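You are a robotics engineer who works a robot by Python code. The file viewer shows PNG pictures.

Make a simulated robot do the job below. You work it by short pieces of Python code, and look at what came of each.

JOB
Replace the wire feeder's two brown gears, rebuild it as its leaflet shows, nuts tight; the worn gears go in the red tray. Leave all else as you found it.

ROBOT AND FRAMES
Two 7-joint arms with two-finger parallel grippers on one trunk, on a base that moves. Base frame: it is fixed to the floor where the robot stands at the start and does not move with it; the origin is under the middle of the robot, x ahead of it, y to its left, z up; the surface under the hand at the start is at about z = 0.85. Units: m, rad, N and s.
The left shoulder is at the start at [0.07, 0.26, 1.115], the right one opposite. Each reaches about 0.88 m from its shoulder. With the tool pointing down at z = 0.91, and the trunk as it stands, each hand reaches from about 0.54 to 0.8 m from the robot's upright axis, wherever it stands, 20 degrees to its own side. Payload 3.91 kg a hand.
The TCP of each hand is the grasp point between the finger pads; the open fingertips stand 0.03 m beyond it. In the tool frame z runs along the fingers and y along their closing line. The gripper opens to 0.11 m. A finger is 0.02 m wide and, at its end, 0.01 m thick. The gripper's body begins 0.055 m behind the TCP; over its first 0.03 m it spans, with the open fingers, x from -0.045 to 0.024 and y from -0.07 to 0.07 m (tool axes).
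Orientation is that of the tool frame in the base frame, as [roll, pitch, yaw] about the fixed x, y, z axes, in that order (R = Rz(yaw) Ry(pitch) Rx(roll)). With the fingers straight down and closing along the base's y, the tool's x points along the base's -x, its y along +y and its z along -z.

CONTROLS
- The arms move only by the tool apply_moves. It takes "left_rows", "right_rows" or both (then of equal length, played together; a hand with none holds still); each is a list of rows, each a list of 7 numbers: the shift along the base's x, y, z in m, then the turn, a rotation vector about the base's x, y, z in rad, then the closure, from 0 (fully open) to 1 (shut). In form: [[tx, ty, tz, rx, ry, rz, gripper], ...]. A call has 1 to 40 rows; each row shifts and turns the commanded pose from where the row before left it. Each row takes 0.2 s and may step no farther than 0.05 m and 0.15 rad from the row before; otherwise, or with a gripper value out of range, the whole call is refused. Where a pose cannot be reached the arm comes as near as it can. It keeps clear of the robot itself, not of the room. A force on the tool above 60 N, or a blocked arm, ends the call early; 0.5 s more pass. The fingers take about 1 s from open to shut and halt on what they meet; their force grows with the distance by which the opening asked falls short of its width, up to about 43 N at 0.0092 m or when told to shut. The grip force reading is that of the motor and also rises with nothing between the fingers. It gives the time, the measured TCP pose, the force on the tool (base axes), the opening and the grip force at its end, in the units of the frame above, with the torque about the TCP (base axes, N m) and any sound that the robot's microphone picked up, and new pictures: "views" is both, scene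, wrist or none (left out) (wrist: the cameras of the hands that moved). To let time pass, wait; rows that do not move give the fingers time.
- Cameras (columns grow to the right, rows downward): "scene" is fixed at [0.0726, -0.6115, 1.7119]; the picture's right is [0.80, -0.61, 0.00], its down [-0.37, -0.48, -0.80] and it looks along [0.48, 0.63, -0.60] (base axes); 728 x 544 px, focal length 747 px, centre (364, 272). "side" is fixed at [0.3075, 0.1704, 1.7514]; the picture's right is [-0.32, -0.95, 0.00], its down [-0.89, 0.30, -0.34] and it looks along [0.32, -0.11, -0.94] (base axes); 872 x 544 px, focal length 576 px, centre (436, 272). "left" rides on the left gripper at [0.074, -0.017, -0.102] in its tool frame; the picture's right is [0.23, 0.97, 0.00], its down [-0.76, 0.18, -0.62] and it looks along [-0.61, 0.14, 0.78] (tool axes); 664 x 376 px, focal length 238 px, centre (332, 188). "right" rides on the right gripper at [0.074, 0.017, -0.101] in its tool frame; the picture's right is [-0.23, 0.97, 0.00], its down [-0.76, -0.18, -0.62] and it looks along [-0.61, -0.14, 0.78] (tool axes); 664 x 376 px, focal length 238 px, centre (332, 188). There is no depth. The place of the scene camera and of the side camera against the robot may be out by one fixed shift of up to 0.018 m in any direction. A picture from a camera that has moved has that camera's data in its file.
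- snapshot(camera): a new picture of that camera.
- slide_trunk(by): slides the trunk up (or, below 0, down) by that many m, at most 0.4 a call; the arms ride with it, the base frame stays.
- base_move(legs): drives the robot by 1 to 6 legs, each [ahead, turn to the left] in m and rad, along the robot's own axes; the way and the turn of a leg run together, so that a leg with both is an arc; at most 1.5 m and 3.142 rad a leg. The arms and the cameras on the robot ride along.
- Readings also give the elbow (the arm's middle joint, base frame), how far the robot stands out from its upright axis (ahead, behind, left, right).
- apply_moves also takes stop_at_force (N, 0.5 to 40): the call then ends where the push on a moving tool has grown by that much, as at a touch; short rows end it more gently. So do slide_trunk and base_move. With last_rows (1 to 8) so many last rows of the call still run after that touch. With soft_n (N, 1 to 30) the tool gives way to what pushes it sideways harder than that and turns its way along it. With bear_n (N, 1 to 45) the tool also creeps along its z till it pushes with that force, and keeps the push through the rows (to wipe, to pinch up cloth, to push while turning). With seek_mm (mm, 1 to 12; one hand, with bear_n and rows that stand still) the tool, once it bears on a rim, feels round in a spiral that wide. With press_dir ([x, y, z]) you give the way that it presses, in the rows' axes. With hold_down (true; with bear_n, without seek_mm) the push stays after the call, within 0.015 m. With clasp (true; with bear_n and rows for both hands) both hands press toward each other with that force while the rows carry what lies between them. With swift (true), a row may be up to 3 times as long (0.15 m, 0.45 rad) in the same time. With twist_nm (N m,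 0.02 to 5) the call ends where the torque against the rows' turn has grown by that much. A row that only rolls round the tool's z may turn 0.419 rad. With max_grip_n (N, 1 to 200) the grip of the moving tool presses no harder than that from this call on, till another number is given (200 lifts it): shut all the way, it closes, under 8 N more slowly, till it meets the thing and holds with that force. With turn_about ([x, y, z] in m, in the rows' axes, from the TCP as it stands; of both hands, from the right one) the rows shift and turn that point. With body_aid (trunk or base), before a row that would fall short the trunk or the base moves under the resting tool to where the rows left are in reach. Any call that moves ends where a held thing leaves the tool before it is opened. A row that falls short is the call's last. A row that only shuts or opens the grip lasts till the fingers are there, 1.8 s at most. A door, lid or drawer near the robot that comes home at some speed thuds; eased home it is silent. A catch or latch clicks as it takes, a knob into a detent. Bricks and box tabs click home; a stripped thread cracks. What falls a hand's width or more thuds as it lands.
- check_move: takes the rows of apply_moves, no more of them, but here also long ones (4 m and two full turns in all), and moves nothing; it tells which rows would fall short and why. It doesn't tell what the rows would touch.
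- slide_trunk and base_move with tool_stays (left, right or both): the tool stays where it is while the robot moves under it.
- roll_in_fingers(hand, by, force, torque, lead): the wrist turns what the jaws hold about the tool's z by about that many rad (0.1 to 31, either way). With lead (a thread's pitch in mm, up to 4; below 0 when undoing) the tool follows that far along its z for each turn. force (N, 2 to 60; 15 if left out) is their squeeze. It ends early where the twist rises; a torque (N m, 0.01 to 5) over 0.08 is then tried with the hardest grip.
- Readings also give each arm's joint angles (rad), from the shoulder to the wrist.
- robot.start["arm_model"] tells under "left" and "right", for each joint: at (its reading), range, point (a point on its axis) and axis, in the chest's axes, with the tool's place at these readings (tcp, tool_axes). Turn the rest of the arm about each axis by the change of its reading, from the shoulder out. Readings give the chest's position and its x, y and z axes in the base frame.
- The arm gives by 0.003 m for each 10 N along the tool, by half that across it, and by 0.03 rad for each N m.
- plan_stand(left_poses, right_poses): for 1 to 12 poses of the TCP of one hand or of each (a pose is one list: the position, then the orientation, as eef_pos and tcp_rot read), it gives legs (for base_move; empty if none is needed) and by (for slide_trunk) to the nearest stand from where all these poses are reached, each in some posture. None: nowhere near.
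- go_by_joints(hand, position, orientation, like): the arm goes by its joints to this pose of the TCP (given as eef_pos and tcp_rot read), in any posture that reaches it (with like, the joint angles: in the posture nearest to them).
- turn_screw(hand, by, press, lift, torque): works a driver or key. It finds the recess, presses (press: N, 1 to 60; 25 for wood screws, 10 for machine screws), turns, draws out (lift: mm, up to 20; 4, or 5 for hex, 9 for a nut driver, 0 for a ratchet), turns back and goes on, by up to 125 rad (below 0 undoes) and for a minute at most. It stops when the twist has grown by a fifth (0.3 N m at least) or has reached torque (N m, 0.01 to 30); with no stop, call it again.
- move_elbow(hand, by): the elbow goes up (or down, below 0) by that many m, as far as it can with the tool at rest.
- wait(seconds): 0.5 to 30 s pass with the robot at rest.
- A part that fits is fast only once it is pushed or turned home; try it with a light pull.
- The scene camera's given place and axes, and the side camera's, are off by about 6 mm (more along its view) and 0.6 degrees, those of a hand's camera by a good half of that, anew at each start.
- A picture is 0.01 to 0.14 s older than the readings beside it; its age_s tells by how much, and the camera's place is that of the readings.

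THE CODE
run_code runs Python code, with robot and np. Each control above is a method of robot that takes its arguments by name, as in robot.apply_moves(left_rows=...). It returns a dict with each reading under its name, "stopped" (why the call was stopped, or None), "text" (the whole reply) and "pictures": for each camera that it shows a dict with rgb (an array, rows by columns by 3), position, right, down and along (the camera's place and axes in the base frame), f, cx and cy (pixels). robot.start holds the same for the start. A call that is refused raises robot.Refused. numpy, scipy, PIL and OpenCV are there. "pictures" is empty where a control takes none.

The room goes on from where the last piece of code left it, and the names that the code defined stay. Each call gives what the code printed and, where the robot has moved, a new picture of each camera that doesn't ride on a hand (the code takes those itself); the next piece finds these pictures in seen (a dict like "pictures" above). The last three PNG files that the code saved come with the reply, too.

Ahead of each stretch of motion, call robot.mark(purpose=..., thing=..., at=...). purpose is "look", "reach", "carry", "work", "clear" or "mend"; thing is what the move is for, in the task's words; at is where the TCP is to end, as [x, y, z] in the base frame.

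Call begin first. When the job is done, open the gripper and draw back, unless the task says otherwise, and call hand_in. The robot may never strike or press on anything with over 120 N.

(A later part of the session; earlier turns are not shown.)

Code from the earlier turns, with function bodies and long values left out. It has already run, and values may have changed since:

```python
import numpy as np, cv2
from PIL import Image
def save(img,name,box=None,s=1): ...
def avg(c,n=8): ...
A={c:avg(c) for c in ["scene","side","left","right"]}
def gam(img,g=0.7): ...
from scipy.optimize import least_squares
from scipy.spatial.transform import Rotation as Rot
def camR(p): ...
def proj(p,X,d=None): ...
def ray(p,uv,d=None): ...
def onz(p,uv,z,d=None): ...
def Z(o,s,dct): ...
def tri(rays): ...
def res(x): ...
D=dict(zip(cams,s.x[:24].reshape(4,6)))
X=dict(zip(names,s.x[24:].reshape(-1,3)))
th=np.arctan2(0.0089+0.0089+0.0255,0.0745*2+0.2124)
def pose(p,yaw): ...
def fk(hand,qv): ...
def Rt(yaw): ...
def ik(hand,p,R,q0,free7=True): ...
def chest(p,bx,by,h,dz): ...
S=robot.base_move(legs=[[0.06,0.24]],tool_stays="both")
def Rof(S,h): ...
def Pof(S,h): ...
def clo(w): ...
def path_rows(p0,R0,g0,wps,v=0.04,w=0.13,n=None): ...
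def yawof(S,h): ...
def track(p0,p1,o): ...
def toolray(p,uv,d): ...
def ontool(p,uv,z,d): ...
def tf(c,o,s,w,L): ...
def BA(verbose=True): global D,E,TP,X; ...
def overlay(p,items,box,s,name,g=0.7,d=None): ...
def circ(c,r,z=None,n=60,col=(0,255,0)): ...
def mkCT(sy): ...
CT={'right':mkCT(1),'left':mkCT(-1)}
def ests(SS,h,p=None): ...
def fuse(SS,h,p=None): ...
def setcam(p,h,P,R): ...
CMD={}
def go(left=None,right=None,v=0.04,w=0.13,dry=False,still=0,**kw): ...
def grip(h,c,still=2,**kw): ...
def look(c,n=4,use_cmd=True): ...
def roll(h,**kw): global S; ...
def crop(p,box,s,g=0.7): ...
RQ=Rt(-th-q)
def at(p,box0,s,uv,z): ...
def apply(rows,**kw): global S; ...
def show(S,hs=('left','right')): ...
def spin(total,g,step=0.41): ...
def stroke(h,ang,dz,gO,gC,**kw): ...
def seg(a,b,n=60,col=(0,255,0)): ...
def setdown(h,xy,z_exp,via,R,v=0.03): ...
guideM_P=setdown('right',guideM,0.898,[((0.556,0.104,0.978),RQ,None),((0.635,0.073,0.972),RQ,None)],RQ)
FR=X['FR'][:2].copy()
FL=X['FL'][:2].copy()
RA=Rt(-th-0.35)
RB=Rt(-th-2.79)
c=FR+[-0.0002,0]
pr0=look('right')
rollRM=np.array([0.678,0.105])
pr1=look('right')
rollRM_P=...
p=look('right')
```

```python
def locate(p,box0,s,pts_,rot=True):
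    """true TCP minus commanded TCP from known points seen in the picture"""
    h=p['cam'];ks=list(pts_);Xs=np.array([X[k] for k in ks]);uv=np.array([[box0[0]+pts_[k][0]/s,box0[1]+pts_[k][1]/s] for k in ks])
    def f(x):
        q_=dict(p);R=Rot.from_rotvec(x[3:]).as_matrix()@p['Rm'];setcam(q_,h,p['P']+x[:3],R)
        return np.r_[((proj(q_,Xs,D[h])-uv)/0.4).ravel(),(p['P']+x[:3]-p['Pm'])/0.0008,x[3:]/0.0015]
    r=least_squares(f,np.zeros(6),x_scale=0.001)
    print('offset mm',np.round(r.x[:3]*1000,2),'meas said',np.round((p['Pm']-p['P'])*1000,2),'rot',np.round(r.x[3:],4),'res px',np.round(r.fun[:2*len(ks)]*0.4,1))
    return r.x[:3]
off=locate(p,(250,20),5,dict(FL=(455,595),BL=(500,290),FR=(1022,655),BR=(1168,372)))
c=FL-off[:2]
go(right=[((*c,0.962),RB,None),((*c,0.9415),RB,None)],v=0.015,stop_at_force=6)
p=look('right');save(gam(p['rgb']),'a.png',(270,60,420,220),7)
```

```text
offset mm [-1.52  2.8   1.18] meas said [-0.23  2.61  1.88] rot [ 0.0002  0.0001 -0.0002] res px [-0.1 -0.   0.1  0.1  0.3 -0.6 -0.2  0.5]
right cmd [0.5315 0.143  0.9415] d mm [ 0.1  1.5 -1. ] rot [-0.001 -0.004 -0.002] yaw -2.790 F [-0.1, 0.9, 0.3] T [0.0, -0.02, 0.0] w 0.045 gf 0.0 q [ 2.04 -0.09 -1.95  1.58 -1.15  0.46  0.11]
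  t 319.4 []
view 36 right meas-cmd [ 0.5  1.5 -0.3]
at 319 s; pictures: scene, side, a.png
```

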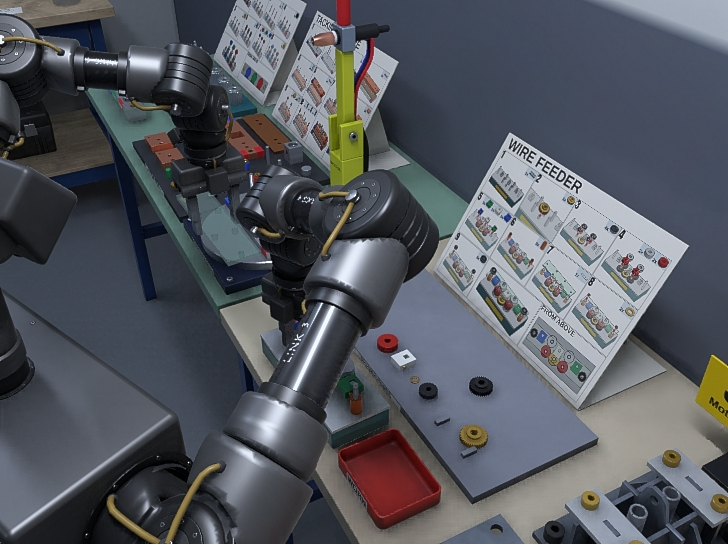

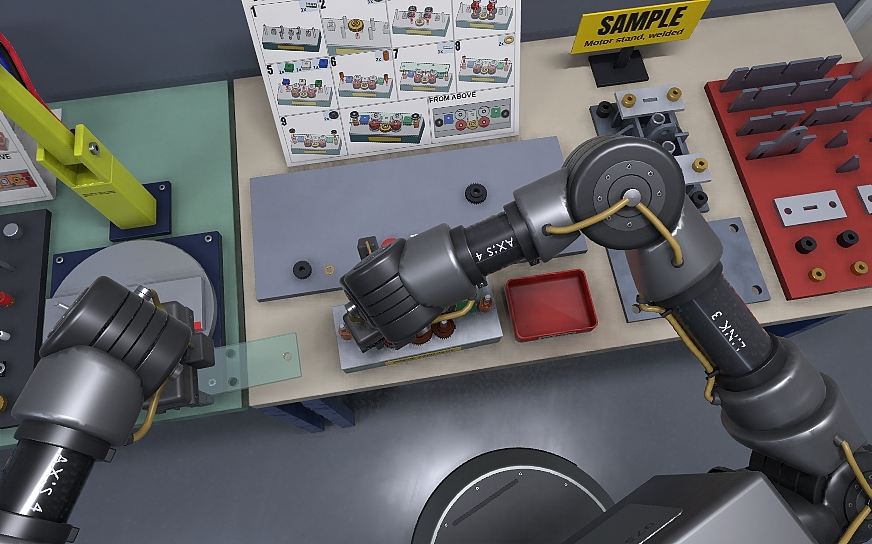

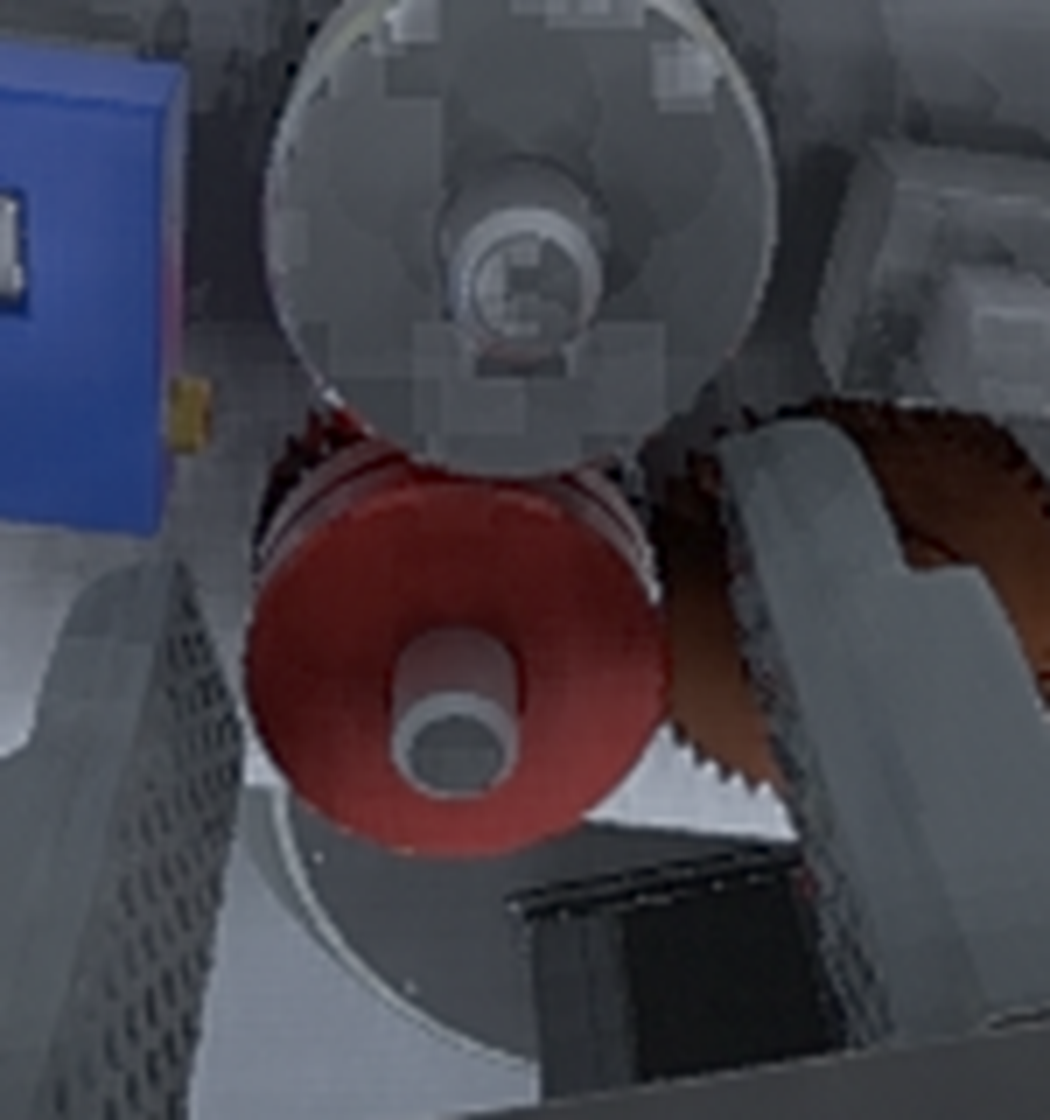

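```python
off=locate(p,(270,60),7,dict(FL=(456,753),BL=(526,293)))
c=FL-off[:2];print(c-CMD['right'][0][:2])
go(right=[((*c,0.9425),RB,None)])
grip('right',1.0,max_grip_n=20)
pl0=look('right');rollL_P=CMD['right'][0].copy()
rollLM=np.array([0.686,0.152])
robot.mark(purpose="carry",thing="left red roller",at=[rollLM[0],rollLM[1],0.898])
if not S['stopped'] and S['right_grip_width']>0.03:
    go(right=[((*c,0.972),RB,None)],v=0.005,stop_at_force=8,still=2)
pl1=look('right')
Image.fromarray(np.hstack([crop(pl0,(280,60,420,220),5),crop(pl1,(280,60,420,220),5)])).save('a.png')
if not S['stopped']:
    rollLM_P=setdown('right',rollLM,0.898,[((c[0]+0.004,c[1],0.982),RB,None),((0.645,0.149,0.978),Rt(-th-1.95),None)],RQ)
    pl2=look('right');save(gam(pl2['rgb']),'b.png',s=2)
```

```text
offset mm [ 0.5   1.82 -0.07] meas said [ 0.53  1.51 -0.33] rot [0.     0.     0.0001] res px [ 0.1  0.1 -0.1 -0.1]
[-0.002  0.001]
right cmd [0.5294 0.144  0.9425] d mm [ 0.1  1.6 -0.5] rot [-0.001 -0.005 -0.002] yaw -2.790 F [-0.3, 0.2, 0.0] T [-0.03, 0.0, 0.01] w 0.045 gf 0.0 q [ 2.04 -0.09 -1.94  1.58 -1.15  0.46  0.12]
  t 319.9 []
right cmd [0.5294 0.144  0.9425] d mm [-0.5  1.6 -0.1] rot [-0.002 -0.004 -0.002] yaw -2.790 F [0.12, 0.13, 0.42] T [-0.04, 0.02, -0.01] w 0.0351 gf 17.0 q [ 2.04 -0.09 -1.94  1.58 -1.15  0.46  0.12]
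  t 321.5 []
view 37 right meas-cmd [ 0.3  1.3 -0.1]
right cmd [0.5294 0.144  0.972 ] d mm [-0.8  0.9 -1.2] rot [-0.002 -0.005 -0.002] yaw -2.790 F [-0.05, 0.24, -0.91] T [0.01, 0.0, -0.02] w 0.0346 gf 20.7 q [ 2.09 -0.08 -1.92  1.57 -1.18  0.52  0.1 ]
  t 323.7 []
view 38 right meas-cmd [-0.3  1.2 -0.9]
right cmd [0.686 0.152 0.904] d mm [ 0.9  1.  -0.6] rot [ 0.003  0.002 -0.003] yaw -1.571 F [0.6, -0.2, -0.8] T [-0.02, 0.0, -0.02] w 0.0346 gf 21.1 q [ 1.91 -0.29 -2.46  0.84 -0.94  0.87 -1.51]
  t 326.7 []
right cmd [0.686  0.152  0.8994] d mm [-0.1  1.2 -0.1] rot [0.002 0.004 0.   ] yaw -1.571 F [-0.5, -0.8, -1.4] T [0.02, 0.0, 0.03] w 0.0346 gf 21.2 q [ 1.9  -0.29 -2.45  0.85 -0.94  0.86 -1.5 ]
  t 328.0 ["stopped in row 4 (right hand): the force on the tool changed by as much as was asked; the commanded pose now lies on the row's line, as far along as t"]
view 39 right meas-cmd [0.3 1.2 0.1]
at 328 s; pictures: scene, side, a.png, b.png
```

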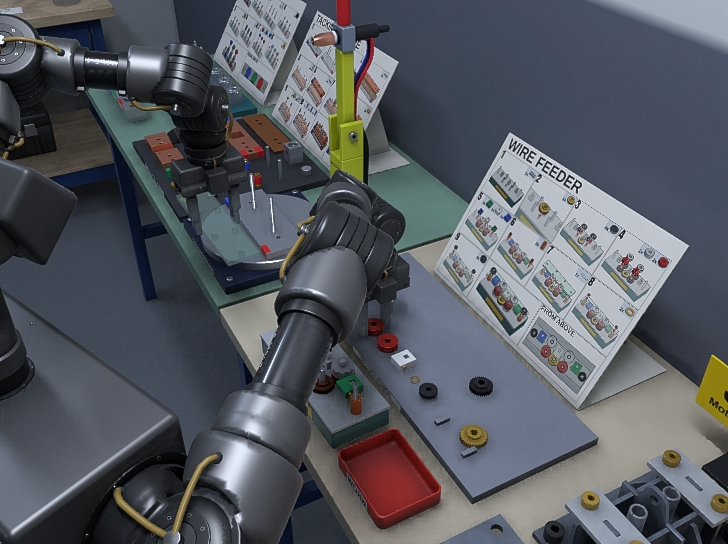

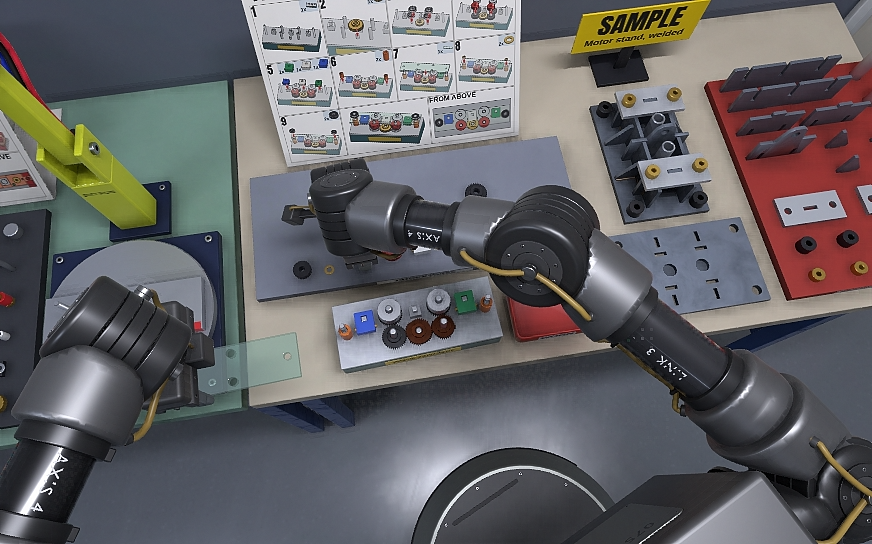

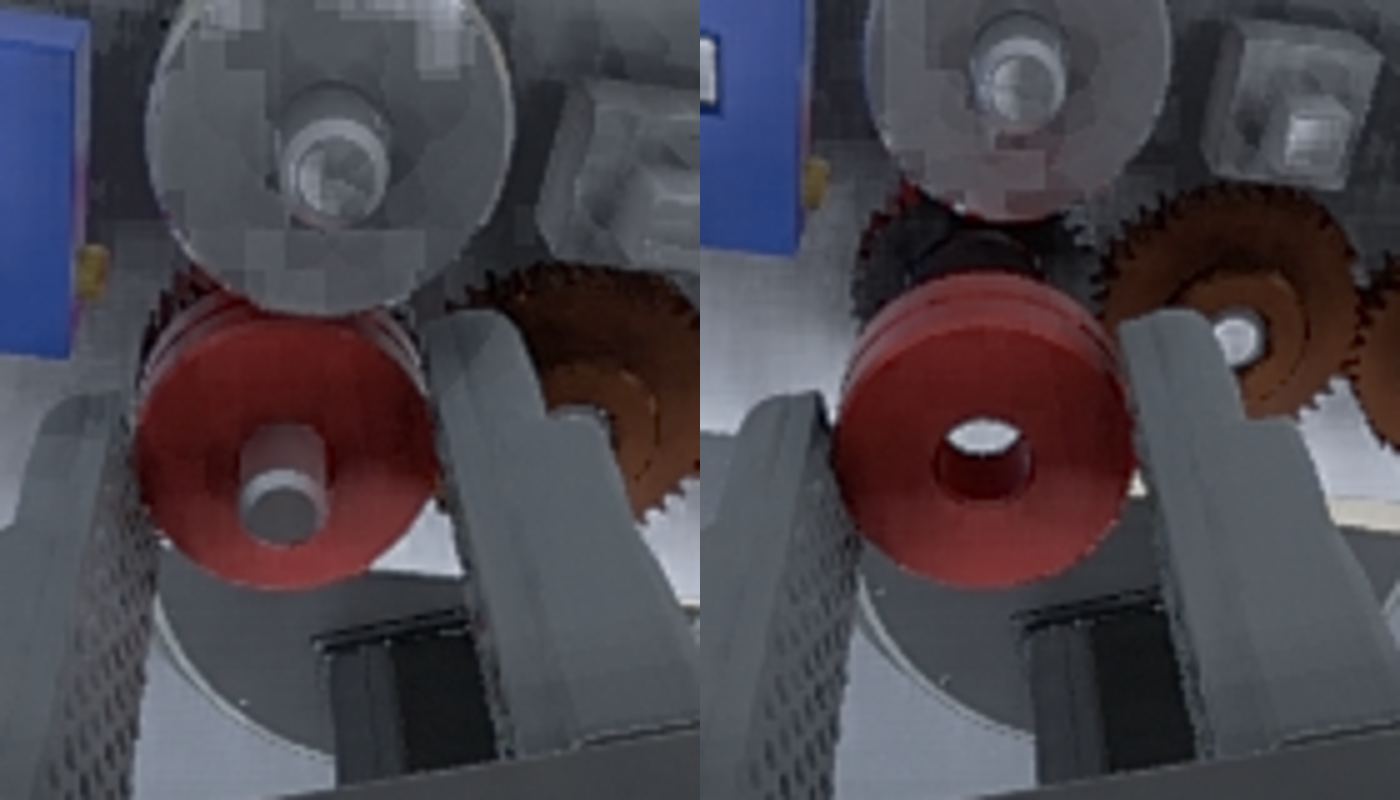

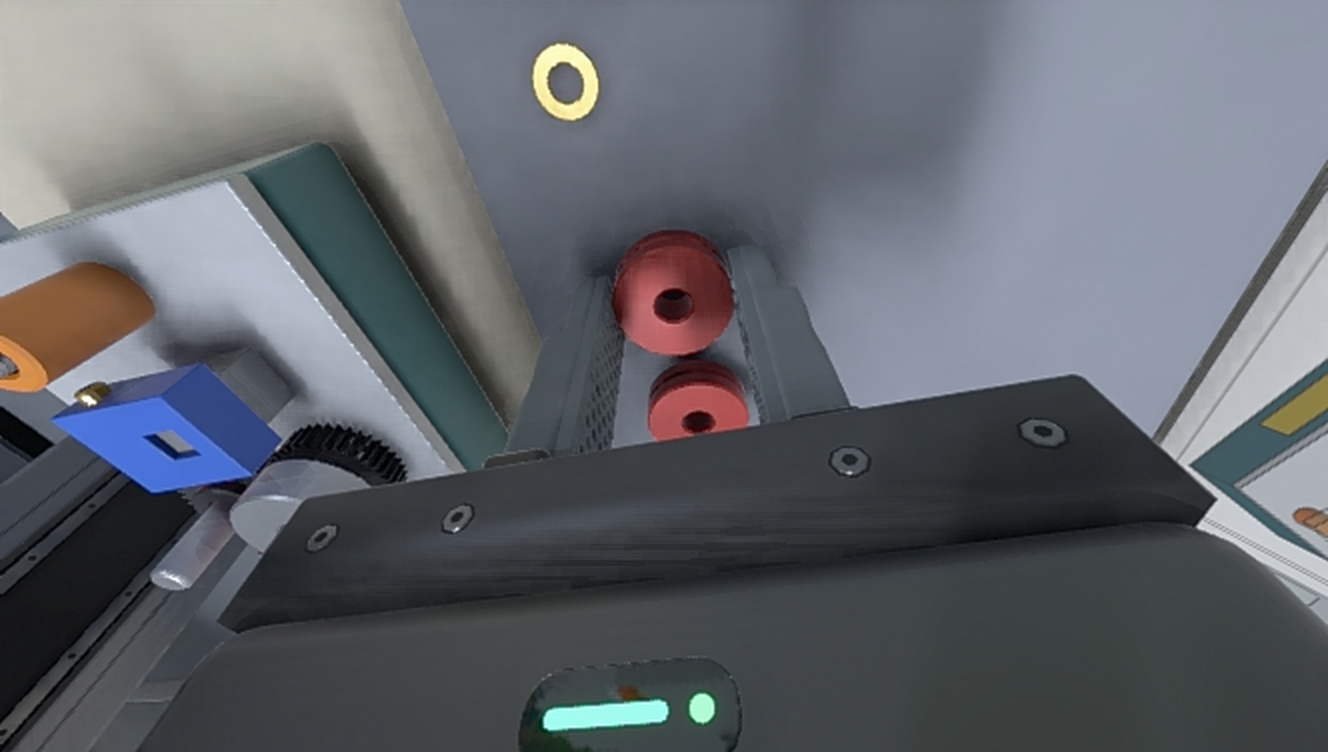

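```python
BR=X['BR'][:2].copy();RC=Rt(-th-2.18)
def rebase(h,d): CMD[h]=(CMD[h][0]+np.array(d),CMD[h][1])
rebase('right',(0,0.0011,0));rollLM_P=CMD['right'][0].copy()
robot.mark(purpose="clear",thing="left red roller",at=[rollLM_P[0],rollLM_P[1],0.93])
grip('right',clo(0.045),still=0)
robot.mark(purpose="reach",thing="grey back right roller",at=[BR[0],BR[1],0.942])
go(right=[((*rollLM_P[:2],0.93),RQ,None),((0.66,0.135,0.972),Rt(-th-1.7),None),((0.585,0.085,0.985),Rt(-th-2.1),None),((*BR,0.98),RC,None),((*BR,0.966),RC,None)],v=0.03,still=2)
p=look('right')
overlay(p,[circ(X[k],0.003) for k in('FL','BL','FR','BR','C')]+[circ(X['BR'],0.0175,0.9235)],(170,20,440,230),5,'a.png',g=0.7)
```

```text
right cmd [0.686  0.1531 0.8994] d mm [0.3 0.6 0.3] rot [0.002 0.003 0.001] yaw -1.571 F [0.12, 0.29, -0.54] T [-0.01, -0.01, 0.04] w 0.0448 gf 0.0 q [ 1.9  -0.29 -2.46  0.85 -0.94  0.86 -1.5 ]
  t 328.5 []
right cmd [0.5571 0.066  0.966 ] d mm [ 0.9  1.1 -1.3] rot [-0.003 -0.001 -0.   ] yaw -2.180 F [-0.11, 0.11, -0.4] T [0.02, 0.02, 0.05] w 0.0448 gf 0.1 q [ 2.07  0.13 -1.92  1.73 -1.22  0.44 -0.58]
  t 331.2 []
view 40 right meas-cmd [ 1.1  1.3 -1. ]
at 331 s; pictures: scene, side, a.png
```

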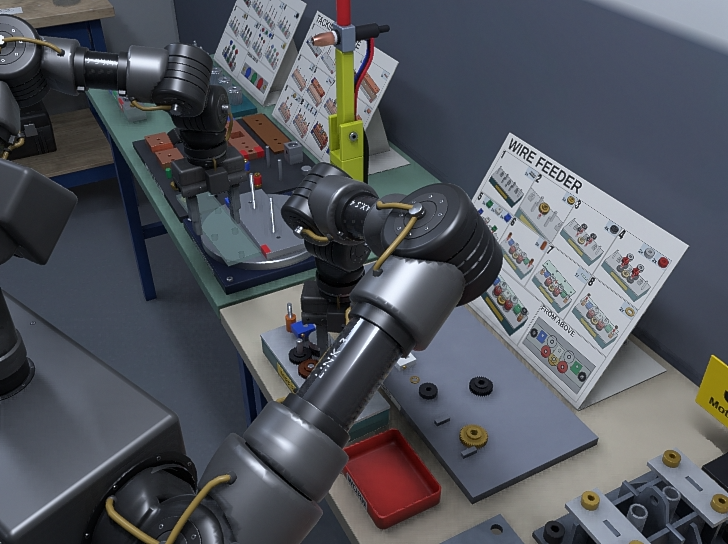

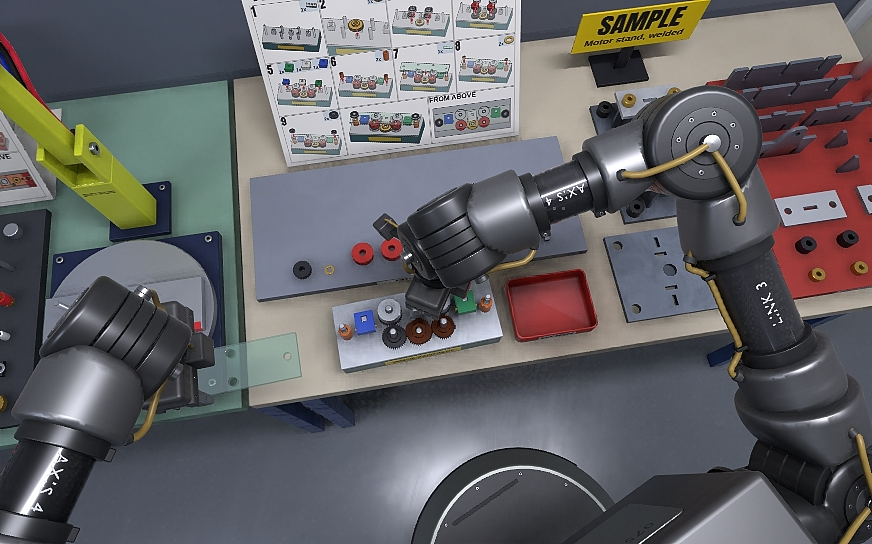

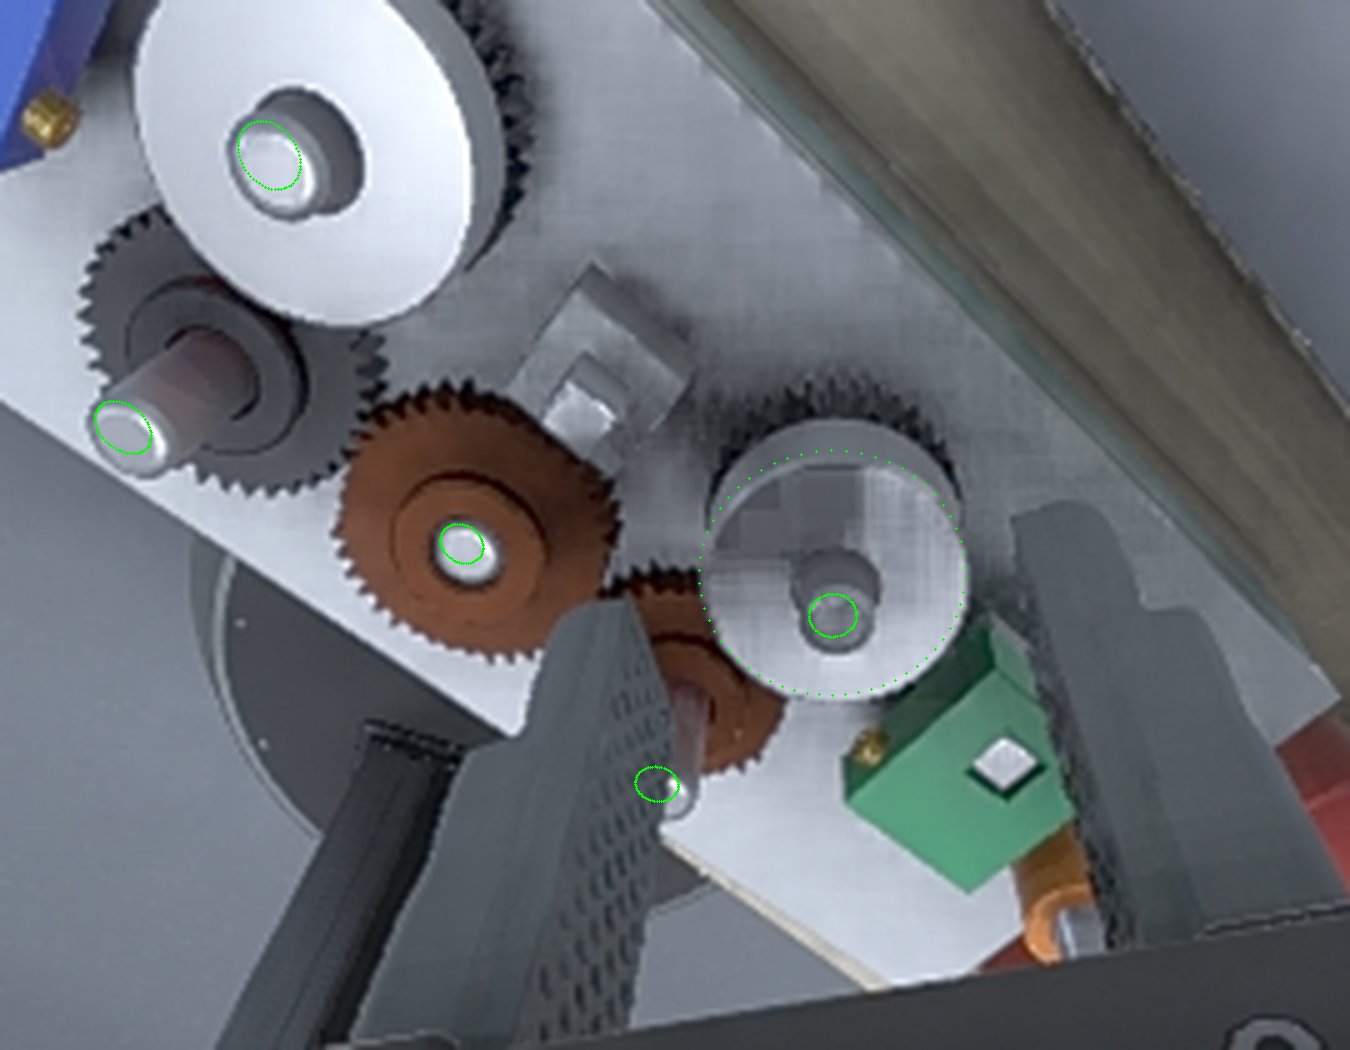

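```python
off=locate(p,(170,20),5,dict(BL=(273,164),FL=(124,436),C=(465,552),BR=(837,623)))
pp=dict(p);setcam(pp,'right',p['P']+off,p['Rm'])
overlay(pp,[circ(X['FL'],0.019,0.9045,n=120),circ(X['C'],0.021,0.9045,n=120),circ(X['BR'],0.0175,0.9235,n=120),circ(X['FL'],0.0105,0.9092),circ(X['C'],0.0105,0.9092)],(180,50,370,170),7,'a.png',g=0.7)
print(np.linalg.norm(X['FR']-X['BR']),np.linalg.norm(X['FL']-X['BL']))
```

```text
offset mm [ 0.14  0.87 -0.92] meas said [ 1.12  1.34 -1.  ] rot [ 0.0001 -0.      0.0003] res px [-0.2  0.1  0.2  0.1 -0.2 -0.2  0.1  0.1]
0.03610350611178273 0.03630638061356574
at 331 s; pictures: a.png
```

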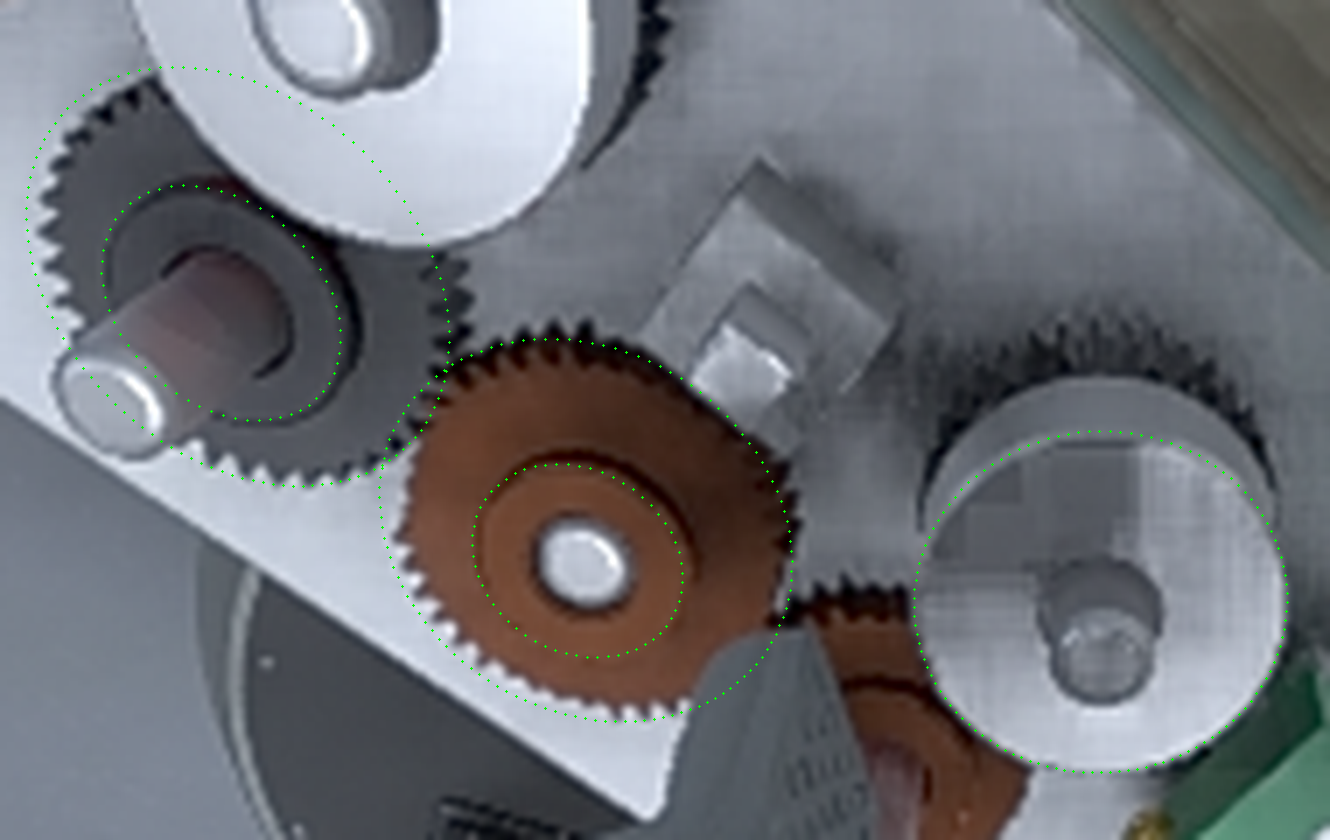

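```python
c=BR-off[:2]
go(right=[((*c,0.961),RC,None),((*c,0.943),RC,None)],v=0.015,stop_at_force=6)
ok=not S['stopped']
if ok:
    grip('right',1.0,max_grip_n=20)
    pb0=look('right');rollB_P=CMD['right'][0].copy()
    rollBM=np.array([0.735,0.02])
    robot.mark(purpose="carry",thing="grey back right roller",at=[rollBM[0],rollBM[1],0.898])
    if not S['stopped'] and S['right_grip_width']>0.03:
        go(right=[((*c,0.972),RC,None)],v=0.005,stop_at_force=8,still=2)
    pb1=look('right')
    Image.fromarray(np.hstack([crop(pb0,(280,60,420,220),5),crop(pb1,(280,60,420,220),5)])).save('a.png')
    if not S['stopped']:
        rollBM_P=setdown('right',rollBM,0.899,[((c[0]+0.006,c[1]-0.001,0.982),RC,None),((0.68,0.034,0.972),Rt(-th-1.75),None)],RQ)
        pb2=look('right');save(gam(pb2['rgb']),'b.png',s=2)
```

```text
right cmd [0.5569 0.0652 0.943 ] d mm [-0.5  0.9 -1.1] rot [-0.002 -0.     0.002] yaw -2.180 F [-0.1, 0.1, 0.2] T [0.0, 0.01, -0.03] w 0.0448 gf 0.0 q [ 2.03  0.13 -1.93  1.75 -1.2   0.39 -0.57]
  t 332.6 []
right cmd [0.5569 0.0652 0.943 ] d mm [-0.4  0.6 -0.7] rot [-0.004  0.001  0.001] yaw -2.180 F [0.01, -0.22, 0.35] T [0.02, 0.01, 0.01] w 0.0355 gf 17.0 q [ 2.03  0.13 -1.93  1.74 -1.21  0.4  -0.57]
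  t 333.9 []
view 41 right meas-cmd [ 0.1  0.6 -0.3]
right cmd [0.5569 0.0652 0.972 ] d mm [0.7 1.1 0.4] rot [-0.003 -0.    -0.   ] yaw -2.180 F [-0.04, -0.17, -1.17] T [-0.03, -0.01, 0.04] w 0.0354 gf 16.6 q [ 2.08  0.13 -1.9   1.73 -1.24  0.46 -0.59]
  t 335.9 []
view 42 right meas-cmd [0.9 0.8 0.8]
right cmd [0.735 0.02  0.905] d mm [ 0.7 -0.6 -0.6] rot [ 0.002  0.001 -0.   ] yaw -1.571 F [0.3, -0.5, -1.0] T [-0.03, 0.0, -0.02] w 0.0354 gf 16.8 q [ 1.91  0.04 -2.29  1.   -1.13  0.66 -1.79]
  t 338.2 []
right cmd [0.735 0.02  0.899] d mm [ 0.6 -0.5  0.1] rot [0.002 0.001 0.   ] yaw -1.571 F [-0.3, 0.2, -1.6] T [0.02, 0.0, 0.01] w 0.0354 gf 16.4 q [ 1.9   0.04 -2.29  1.   -1.12  0.65 -1.79]
  t 339.6 ["stopped in row 4 (right hand): the force on the tool changed by as much as was asked; the commanded pose now lies on the row's line, as far along as t"]
view 43 right meas-cmd [0.9 0.2 0.5]
at 340 s; pictures: scene, side, a.png, b.png
```

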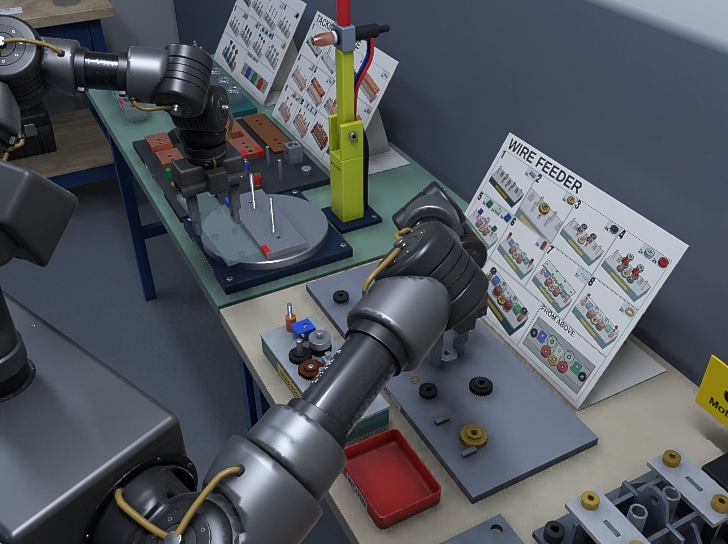

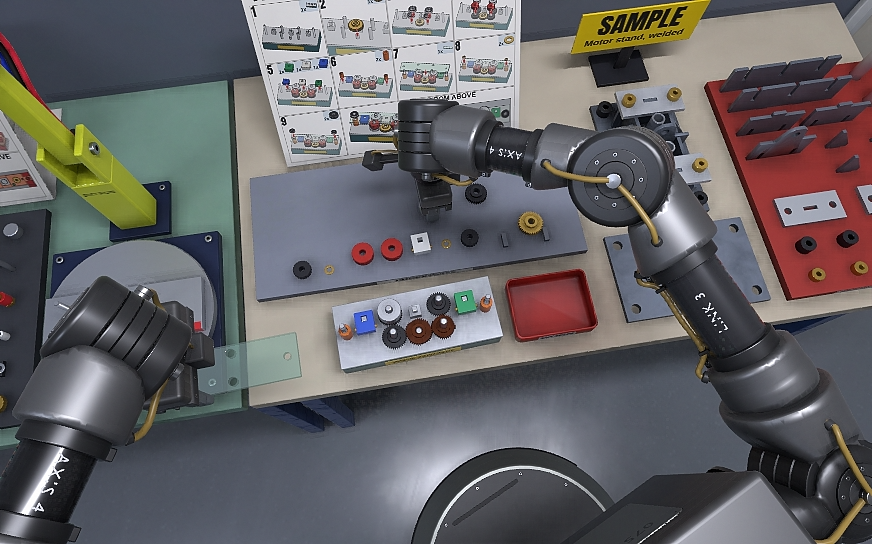

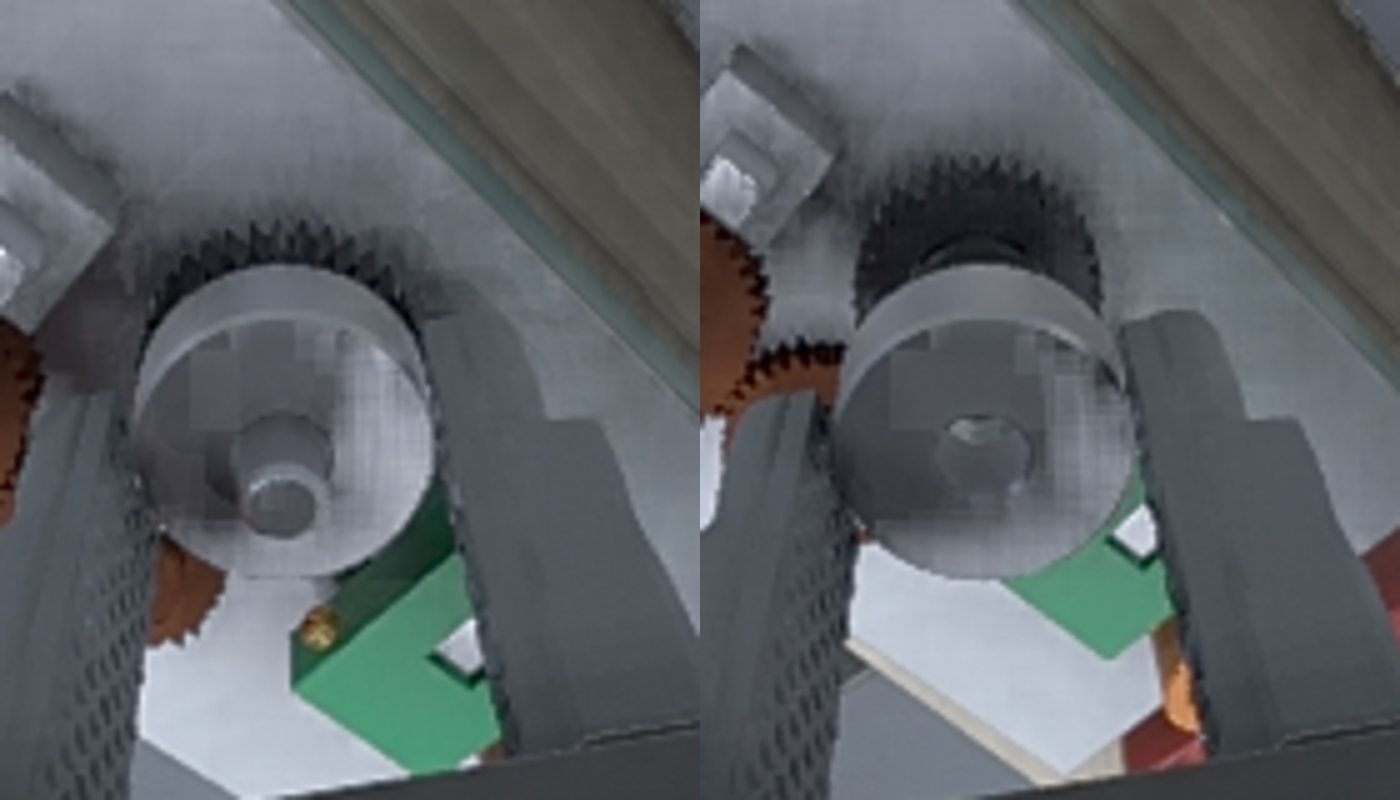

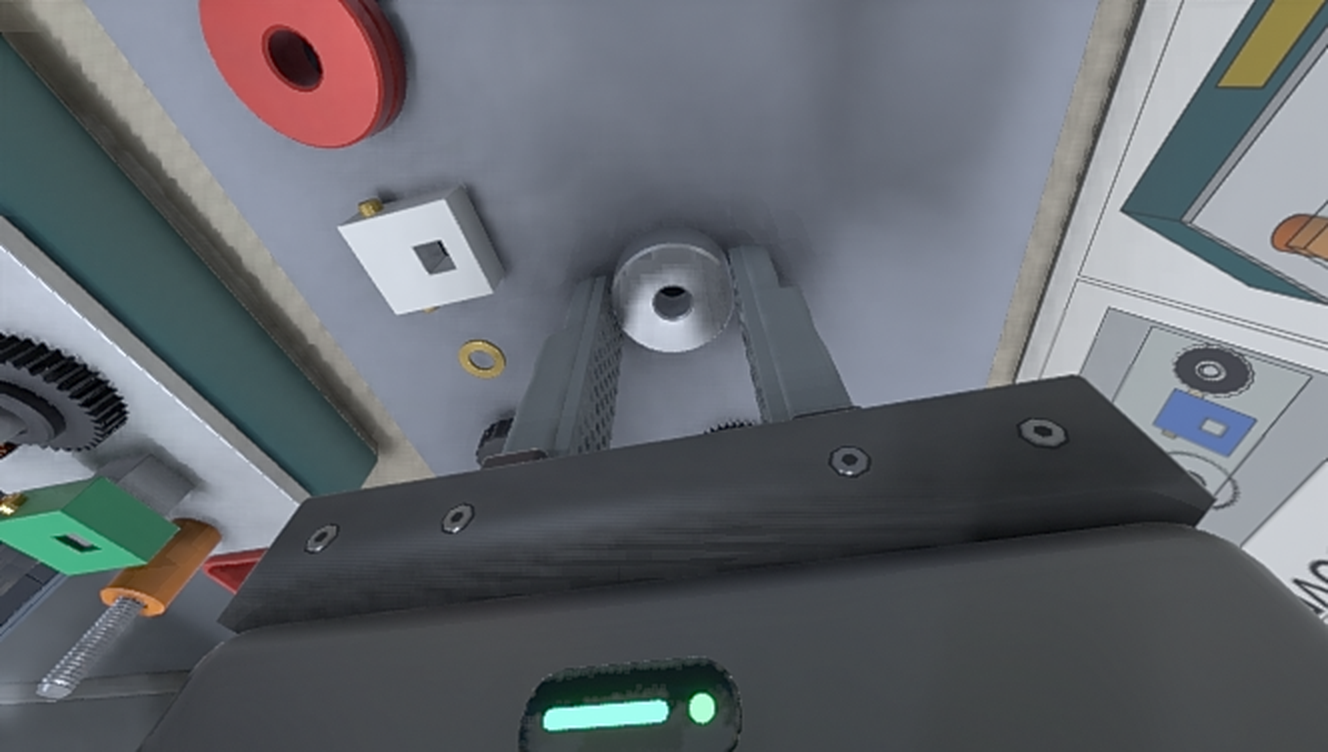

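```python
for a,b in (((461,50),(560,1095)),((703,28),(335,762)),((709,224),(628,640)),((505,236),(862,945))):
    print(tri([ray(A['right'],(a[0]/2,a[1]/2),D['right']),ray(A['scene'],(270+b[0]/5,300+b[1]/5),D['scene'])]))
print('floor',onz(A['scene'],(270+625/5,300+710/5),0.857,D['scene']),'table',onz(A['scene'],(270+1015/5,300+1020/5),0.854,D['scene']),X['mFR'])
for uv in [(425,322),(480,310),(515,335),(545,418),(600,420),(640,510),(700,620)]:
    c_,v_=ray(CT['right'],(280+uv[0]/5,60+uv[1]/5),D['right']);Y=c_+v_*(0.01-c_[0])/v_[0];print(uv,'thick',round(Y[1]-0.0355/2,4),'above tip',round(0.03-Y[2],4))
```

```text
[ 0.4515 -0.1601  0.8778]
[ 0.4699 -0.0355  0.8801]
[ 0.5694 -0.0491  0.8762]
[ 0.5454 -0.1771  0.8839]
floor [ 0.5613 -0.0566  0.857 ] table [ 0.5781 -0.2054  0.854 ] [ 0.5792 -0.2035  0.8648]
(425, 322) thick 0.0013 above tip 0.0008
(480, 310) thick 0.0077 above tip 0.0007
(515, 335) thick 0.0104 above tip 0.0089
(545, 418) thick 0.0102 above tip 0.028
(600, 420) thick 0.0149 above tip 0.0304
(640, 510) thick 0.0148 above tip 0.0463
(700, 620) thick 0.0155 above tip 0.0617
at 340 s; pictures: none, as the robot has not moved
```

```python
RD=Rt(-th-0.56);Cc=X['C'][:2].copy()
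robot.mark(purpose="clear",thing="grey back right roller",at=[rollBM_P[0],rollBM_P[1],0.93])
grip('right',clo(0.046),still=0)
robot.mark(purpose="reach",thing="brown middle gear",at=[Cc[0],Cc[1],0.934])
go(right=[((*rollBM_P[:2],0.925),RQ,None),((0.69,0.04,0.968),Rt(-th-1.35),clo(0.04)),((0.57,0.093,0.985),Rt(-th-0.7),clo(0.03)),((*Cc,0.978),RD,None),((*Cc,0.966),RD,None)],v=0.035,still=2)
p=look('right')
overlay(p,[circ(X[k],0.003) for k in('FL','BL','FR','BR','C')],(220,20,470,230),5,'a.png',g=0.7)
```

```text
right cmd [0.735 0.02  0.899] d mm [ 0.2 -0.8  0.7] rot [ 0.002  0.002 -0.001] yaw -1.571 F [0.3, 0.16, -0.16] T [-0.05, 0.02, -0.02] w 0.0461 gf 0.1 q [ 1.9   0.04 -2.29  1.   -1.12  0.65 -1.79]
  t 340.1 []
right cmd [0.5254 0.1083 0.966 ] d mm [0.8 1.  1.4] rot [ 0.002  0.003 -0.002] yaw -0.560 F [0.04, 0.0, 0.19] T [0.01, -0.03, -0.03] w 0.0297 gf 0.1 q [ 2.17 -0.01 -2.01  1.73 -1.03  0.52 -2.05]
  t 343.2 []
view 44 right meas-cmd [0.7 1.2 1.7]
at 343 s; pictures: scene, side, a.png
```

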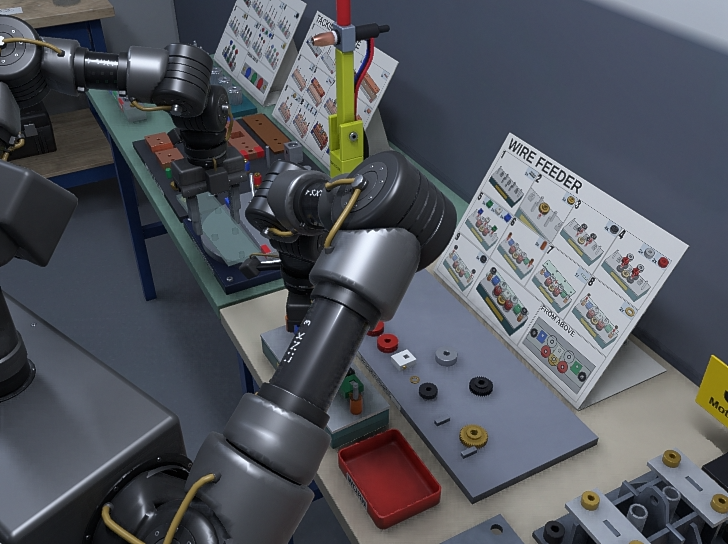

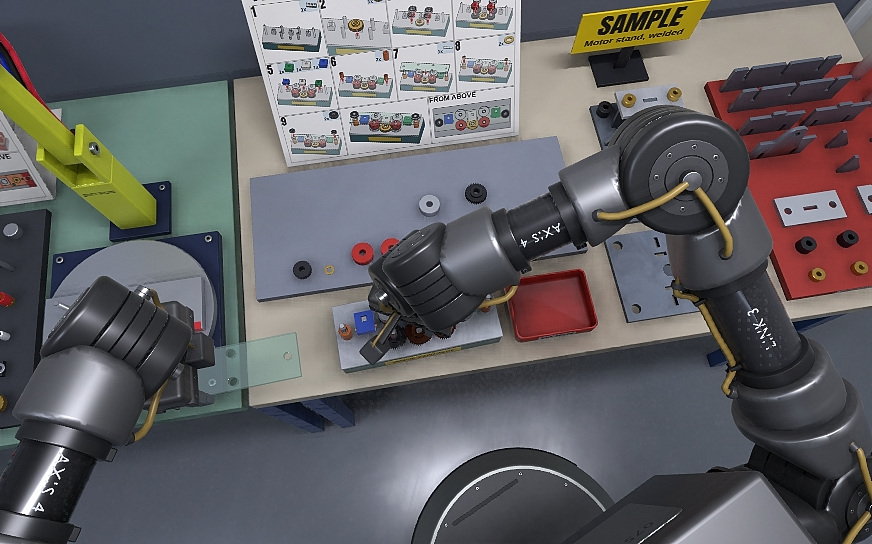

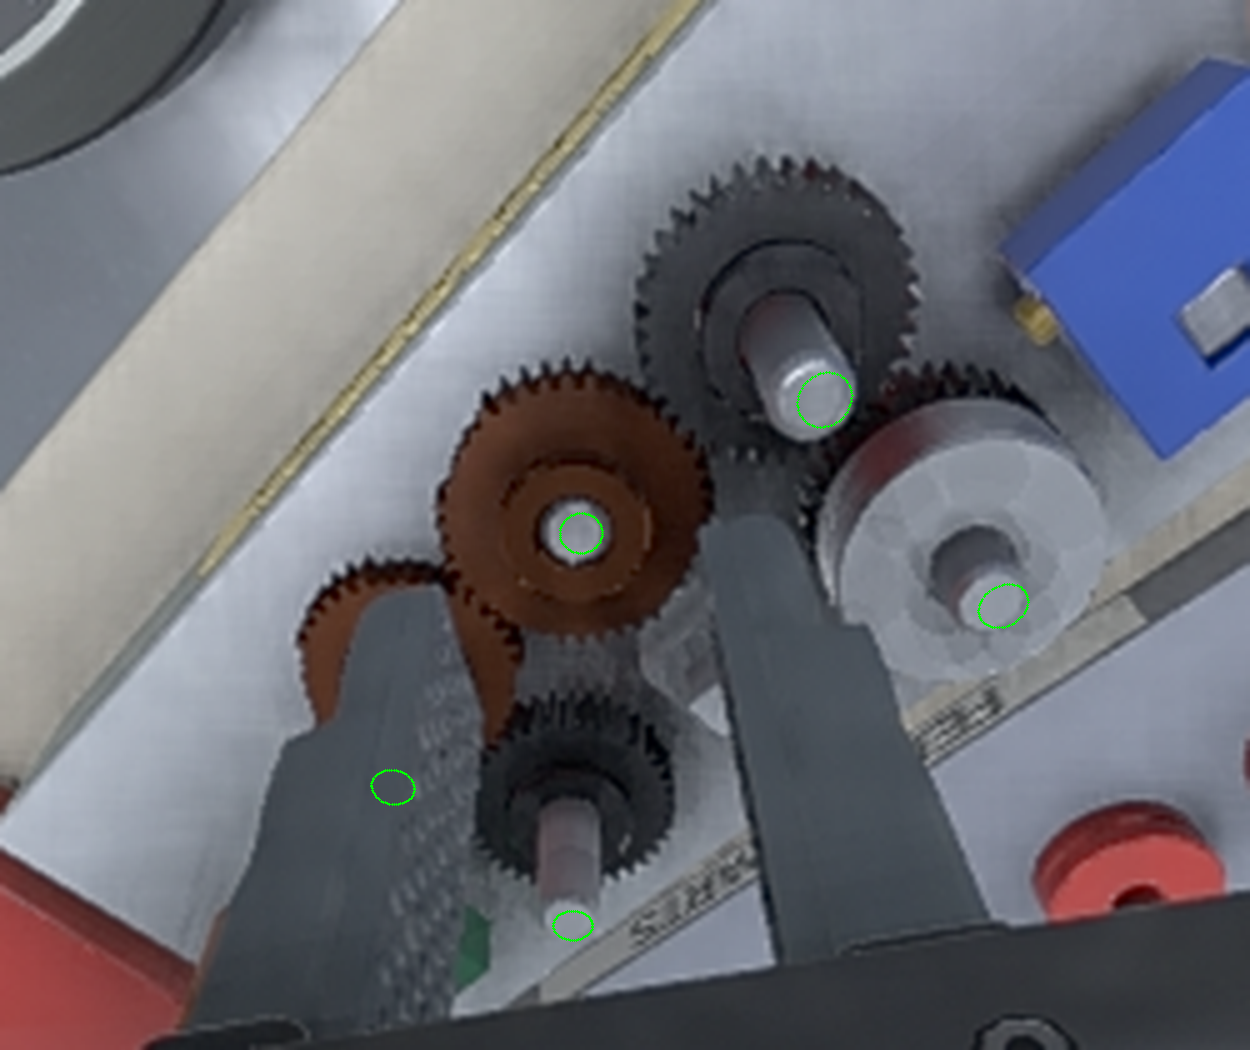

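```python
off=locate(p,(220,20),5,dict(BL=(995,607),FL=(815,400),C=(575,534),BR=(569,925)))
rebase('right',off)
go(right=[((*Cc,0.961),RD,None),((*Cc,0.939),RD,None)],v=0.015,stop_at_force=5)
if not S['stopped']:
    go(right=[((*Cc,0.929),RD,None)],v=0.0025,stop_at_force=3)
    p0=look('right')
    grip('right',1.0,max_grip_n=25)
    pg0=look('right');gearC_P=CMD['right'][0].copy()
    Image.fromarray(np.hstack([crop(p0,(270,70,410,220),5),crop(pg0,(270,70,410,220),5)])).save('a.png')
```

```text
offset mm [0.45 0.8  0.98] meas said [0.74 1.24 1.66] rot [-0.      0.0001 -0.    ] res px [-0.1 -0.3  0.   0.2  0.1  0.1 -0.1 -0.1]
right cmd [0.5254 0.1083 0.939 ] d mm [-0.6 -1.1  0.5] rot [ 0.001  0.002 -0.001] yaw -0.560 F [-0.3, 0.6, 0.5] T [-0.01, -0.01, 0.0] w 0.0297 gf 0.0 q [ 2.12 -0.01 -2.03  1.75 -1.02  0.46 -2.03]
  t 344.9 []
right cmd [0.5254 0.1083 0.9343] d mm [-0.3 -0.6 -0.1] rot [ 0.001  0.001 -0.002] yaw -0.560 F [-0.1, 0.0, 0.1] T [0.02, -0.04, 0.02] w 0.0297 gf 0.0 q [ 2.11 -0.01 -2.04  1.75 -1.01  0.45 -2.03]
  t 346.5 ["stopped in row 5 (right hand): the force on the tool changed by as much as was asked; the commanded pose now lies on the row's line, as far along as t"]
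view 45 right meas-cmd [-0.1 -0.6  0.3]
right cmd [0.5254 0.1083 0.9343] d mm [-0.3 -0.6 -0.1] rot [ 0.001  0.001 -0.002] yaw -0.560 F [0.21, 0.19, 0.92] T [0.03, -0.01, -0.01] w 0.0211 gf 24.7 q [ 2.11 -0.01 -2.04  1.75 -1.01  0.45 -2.03]
  t 347.7 []
view 46 right meas-cmd [-0.1 -0.7  0.4]
at 348 s; pictures: scene, side, a.png
```

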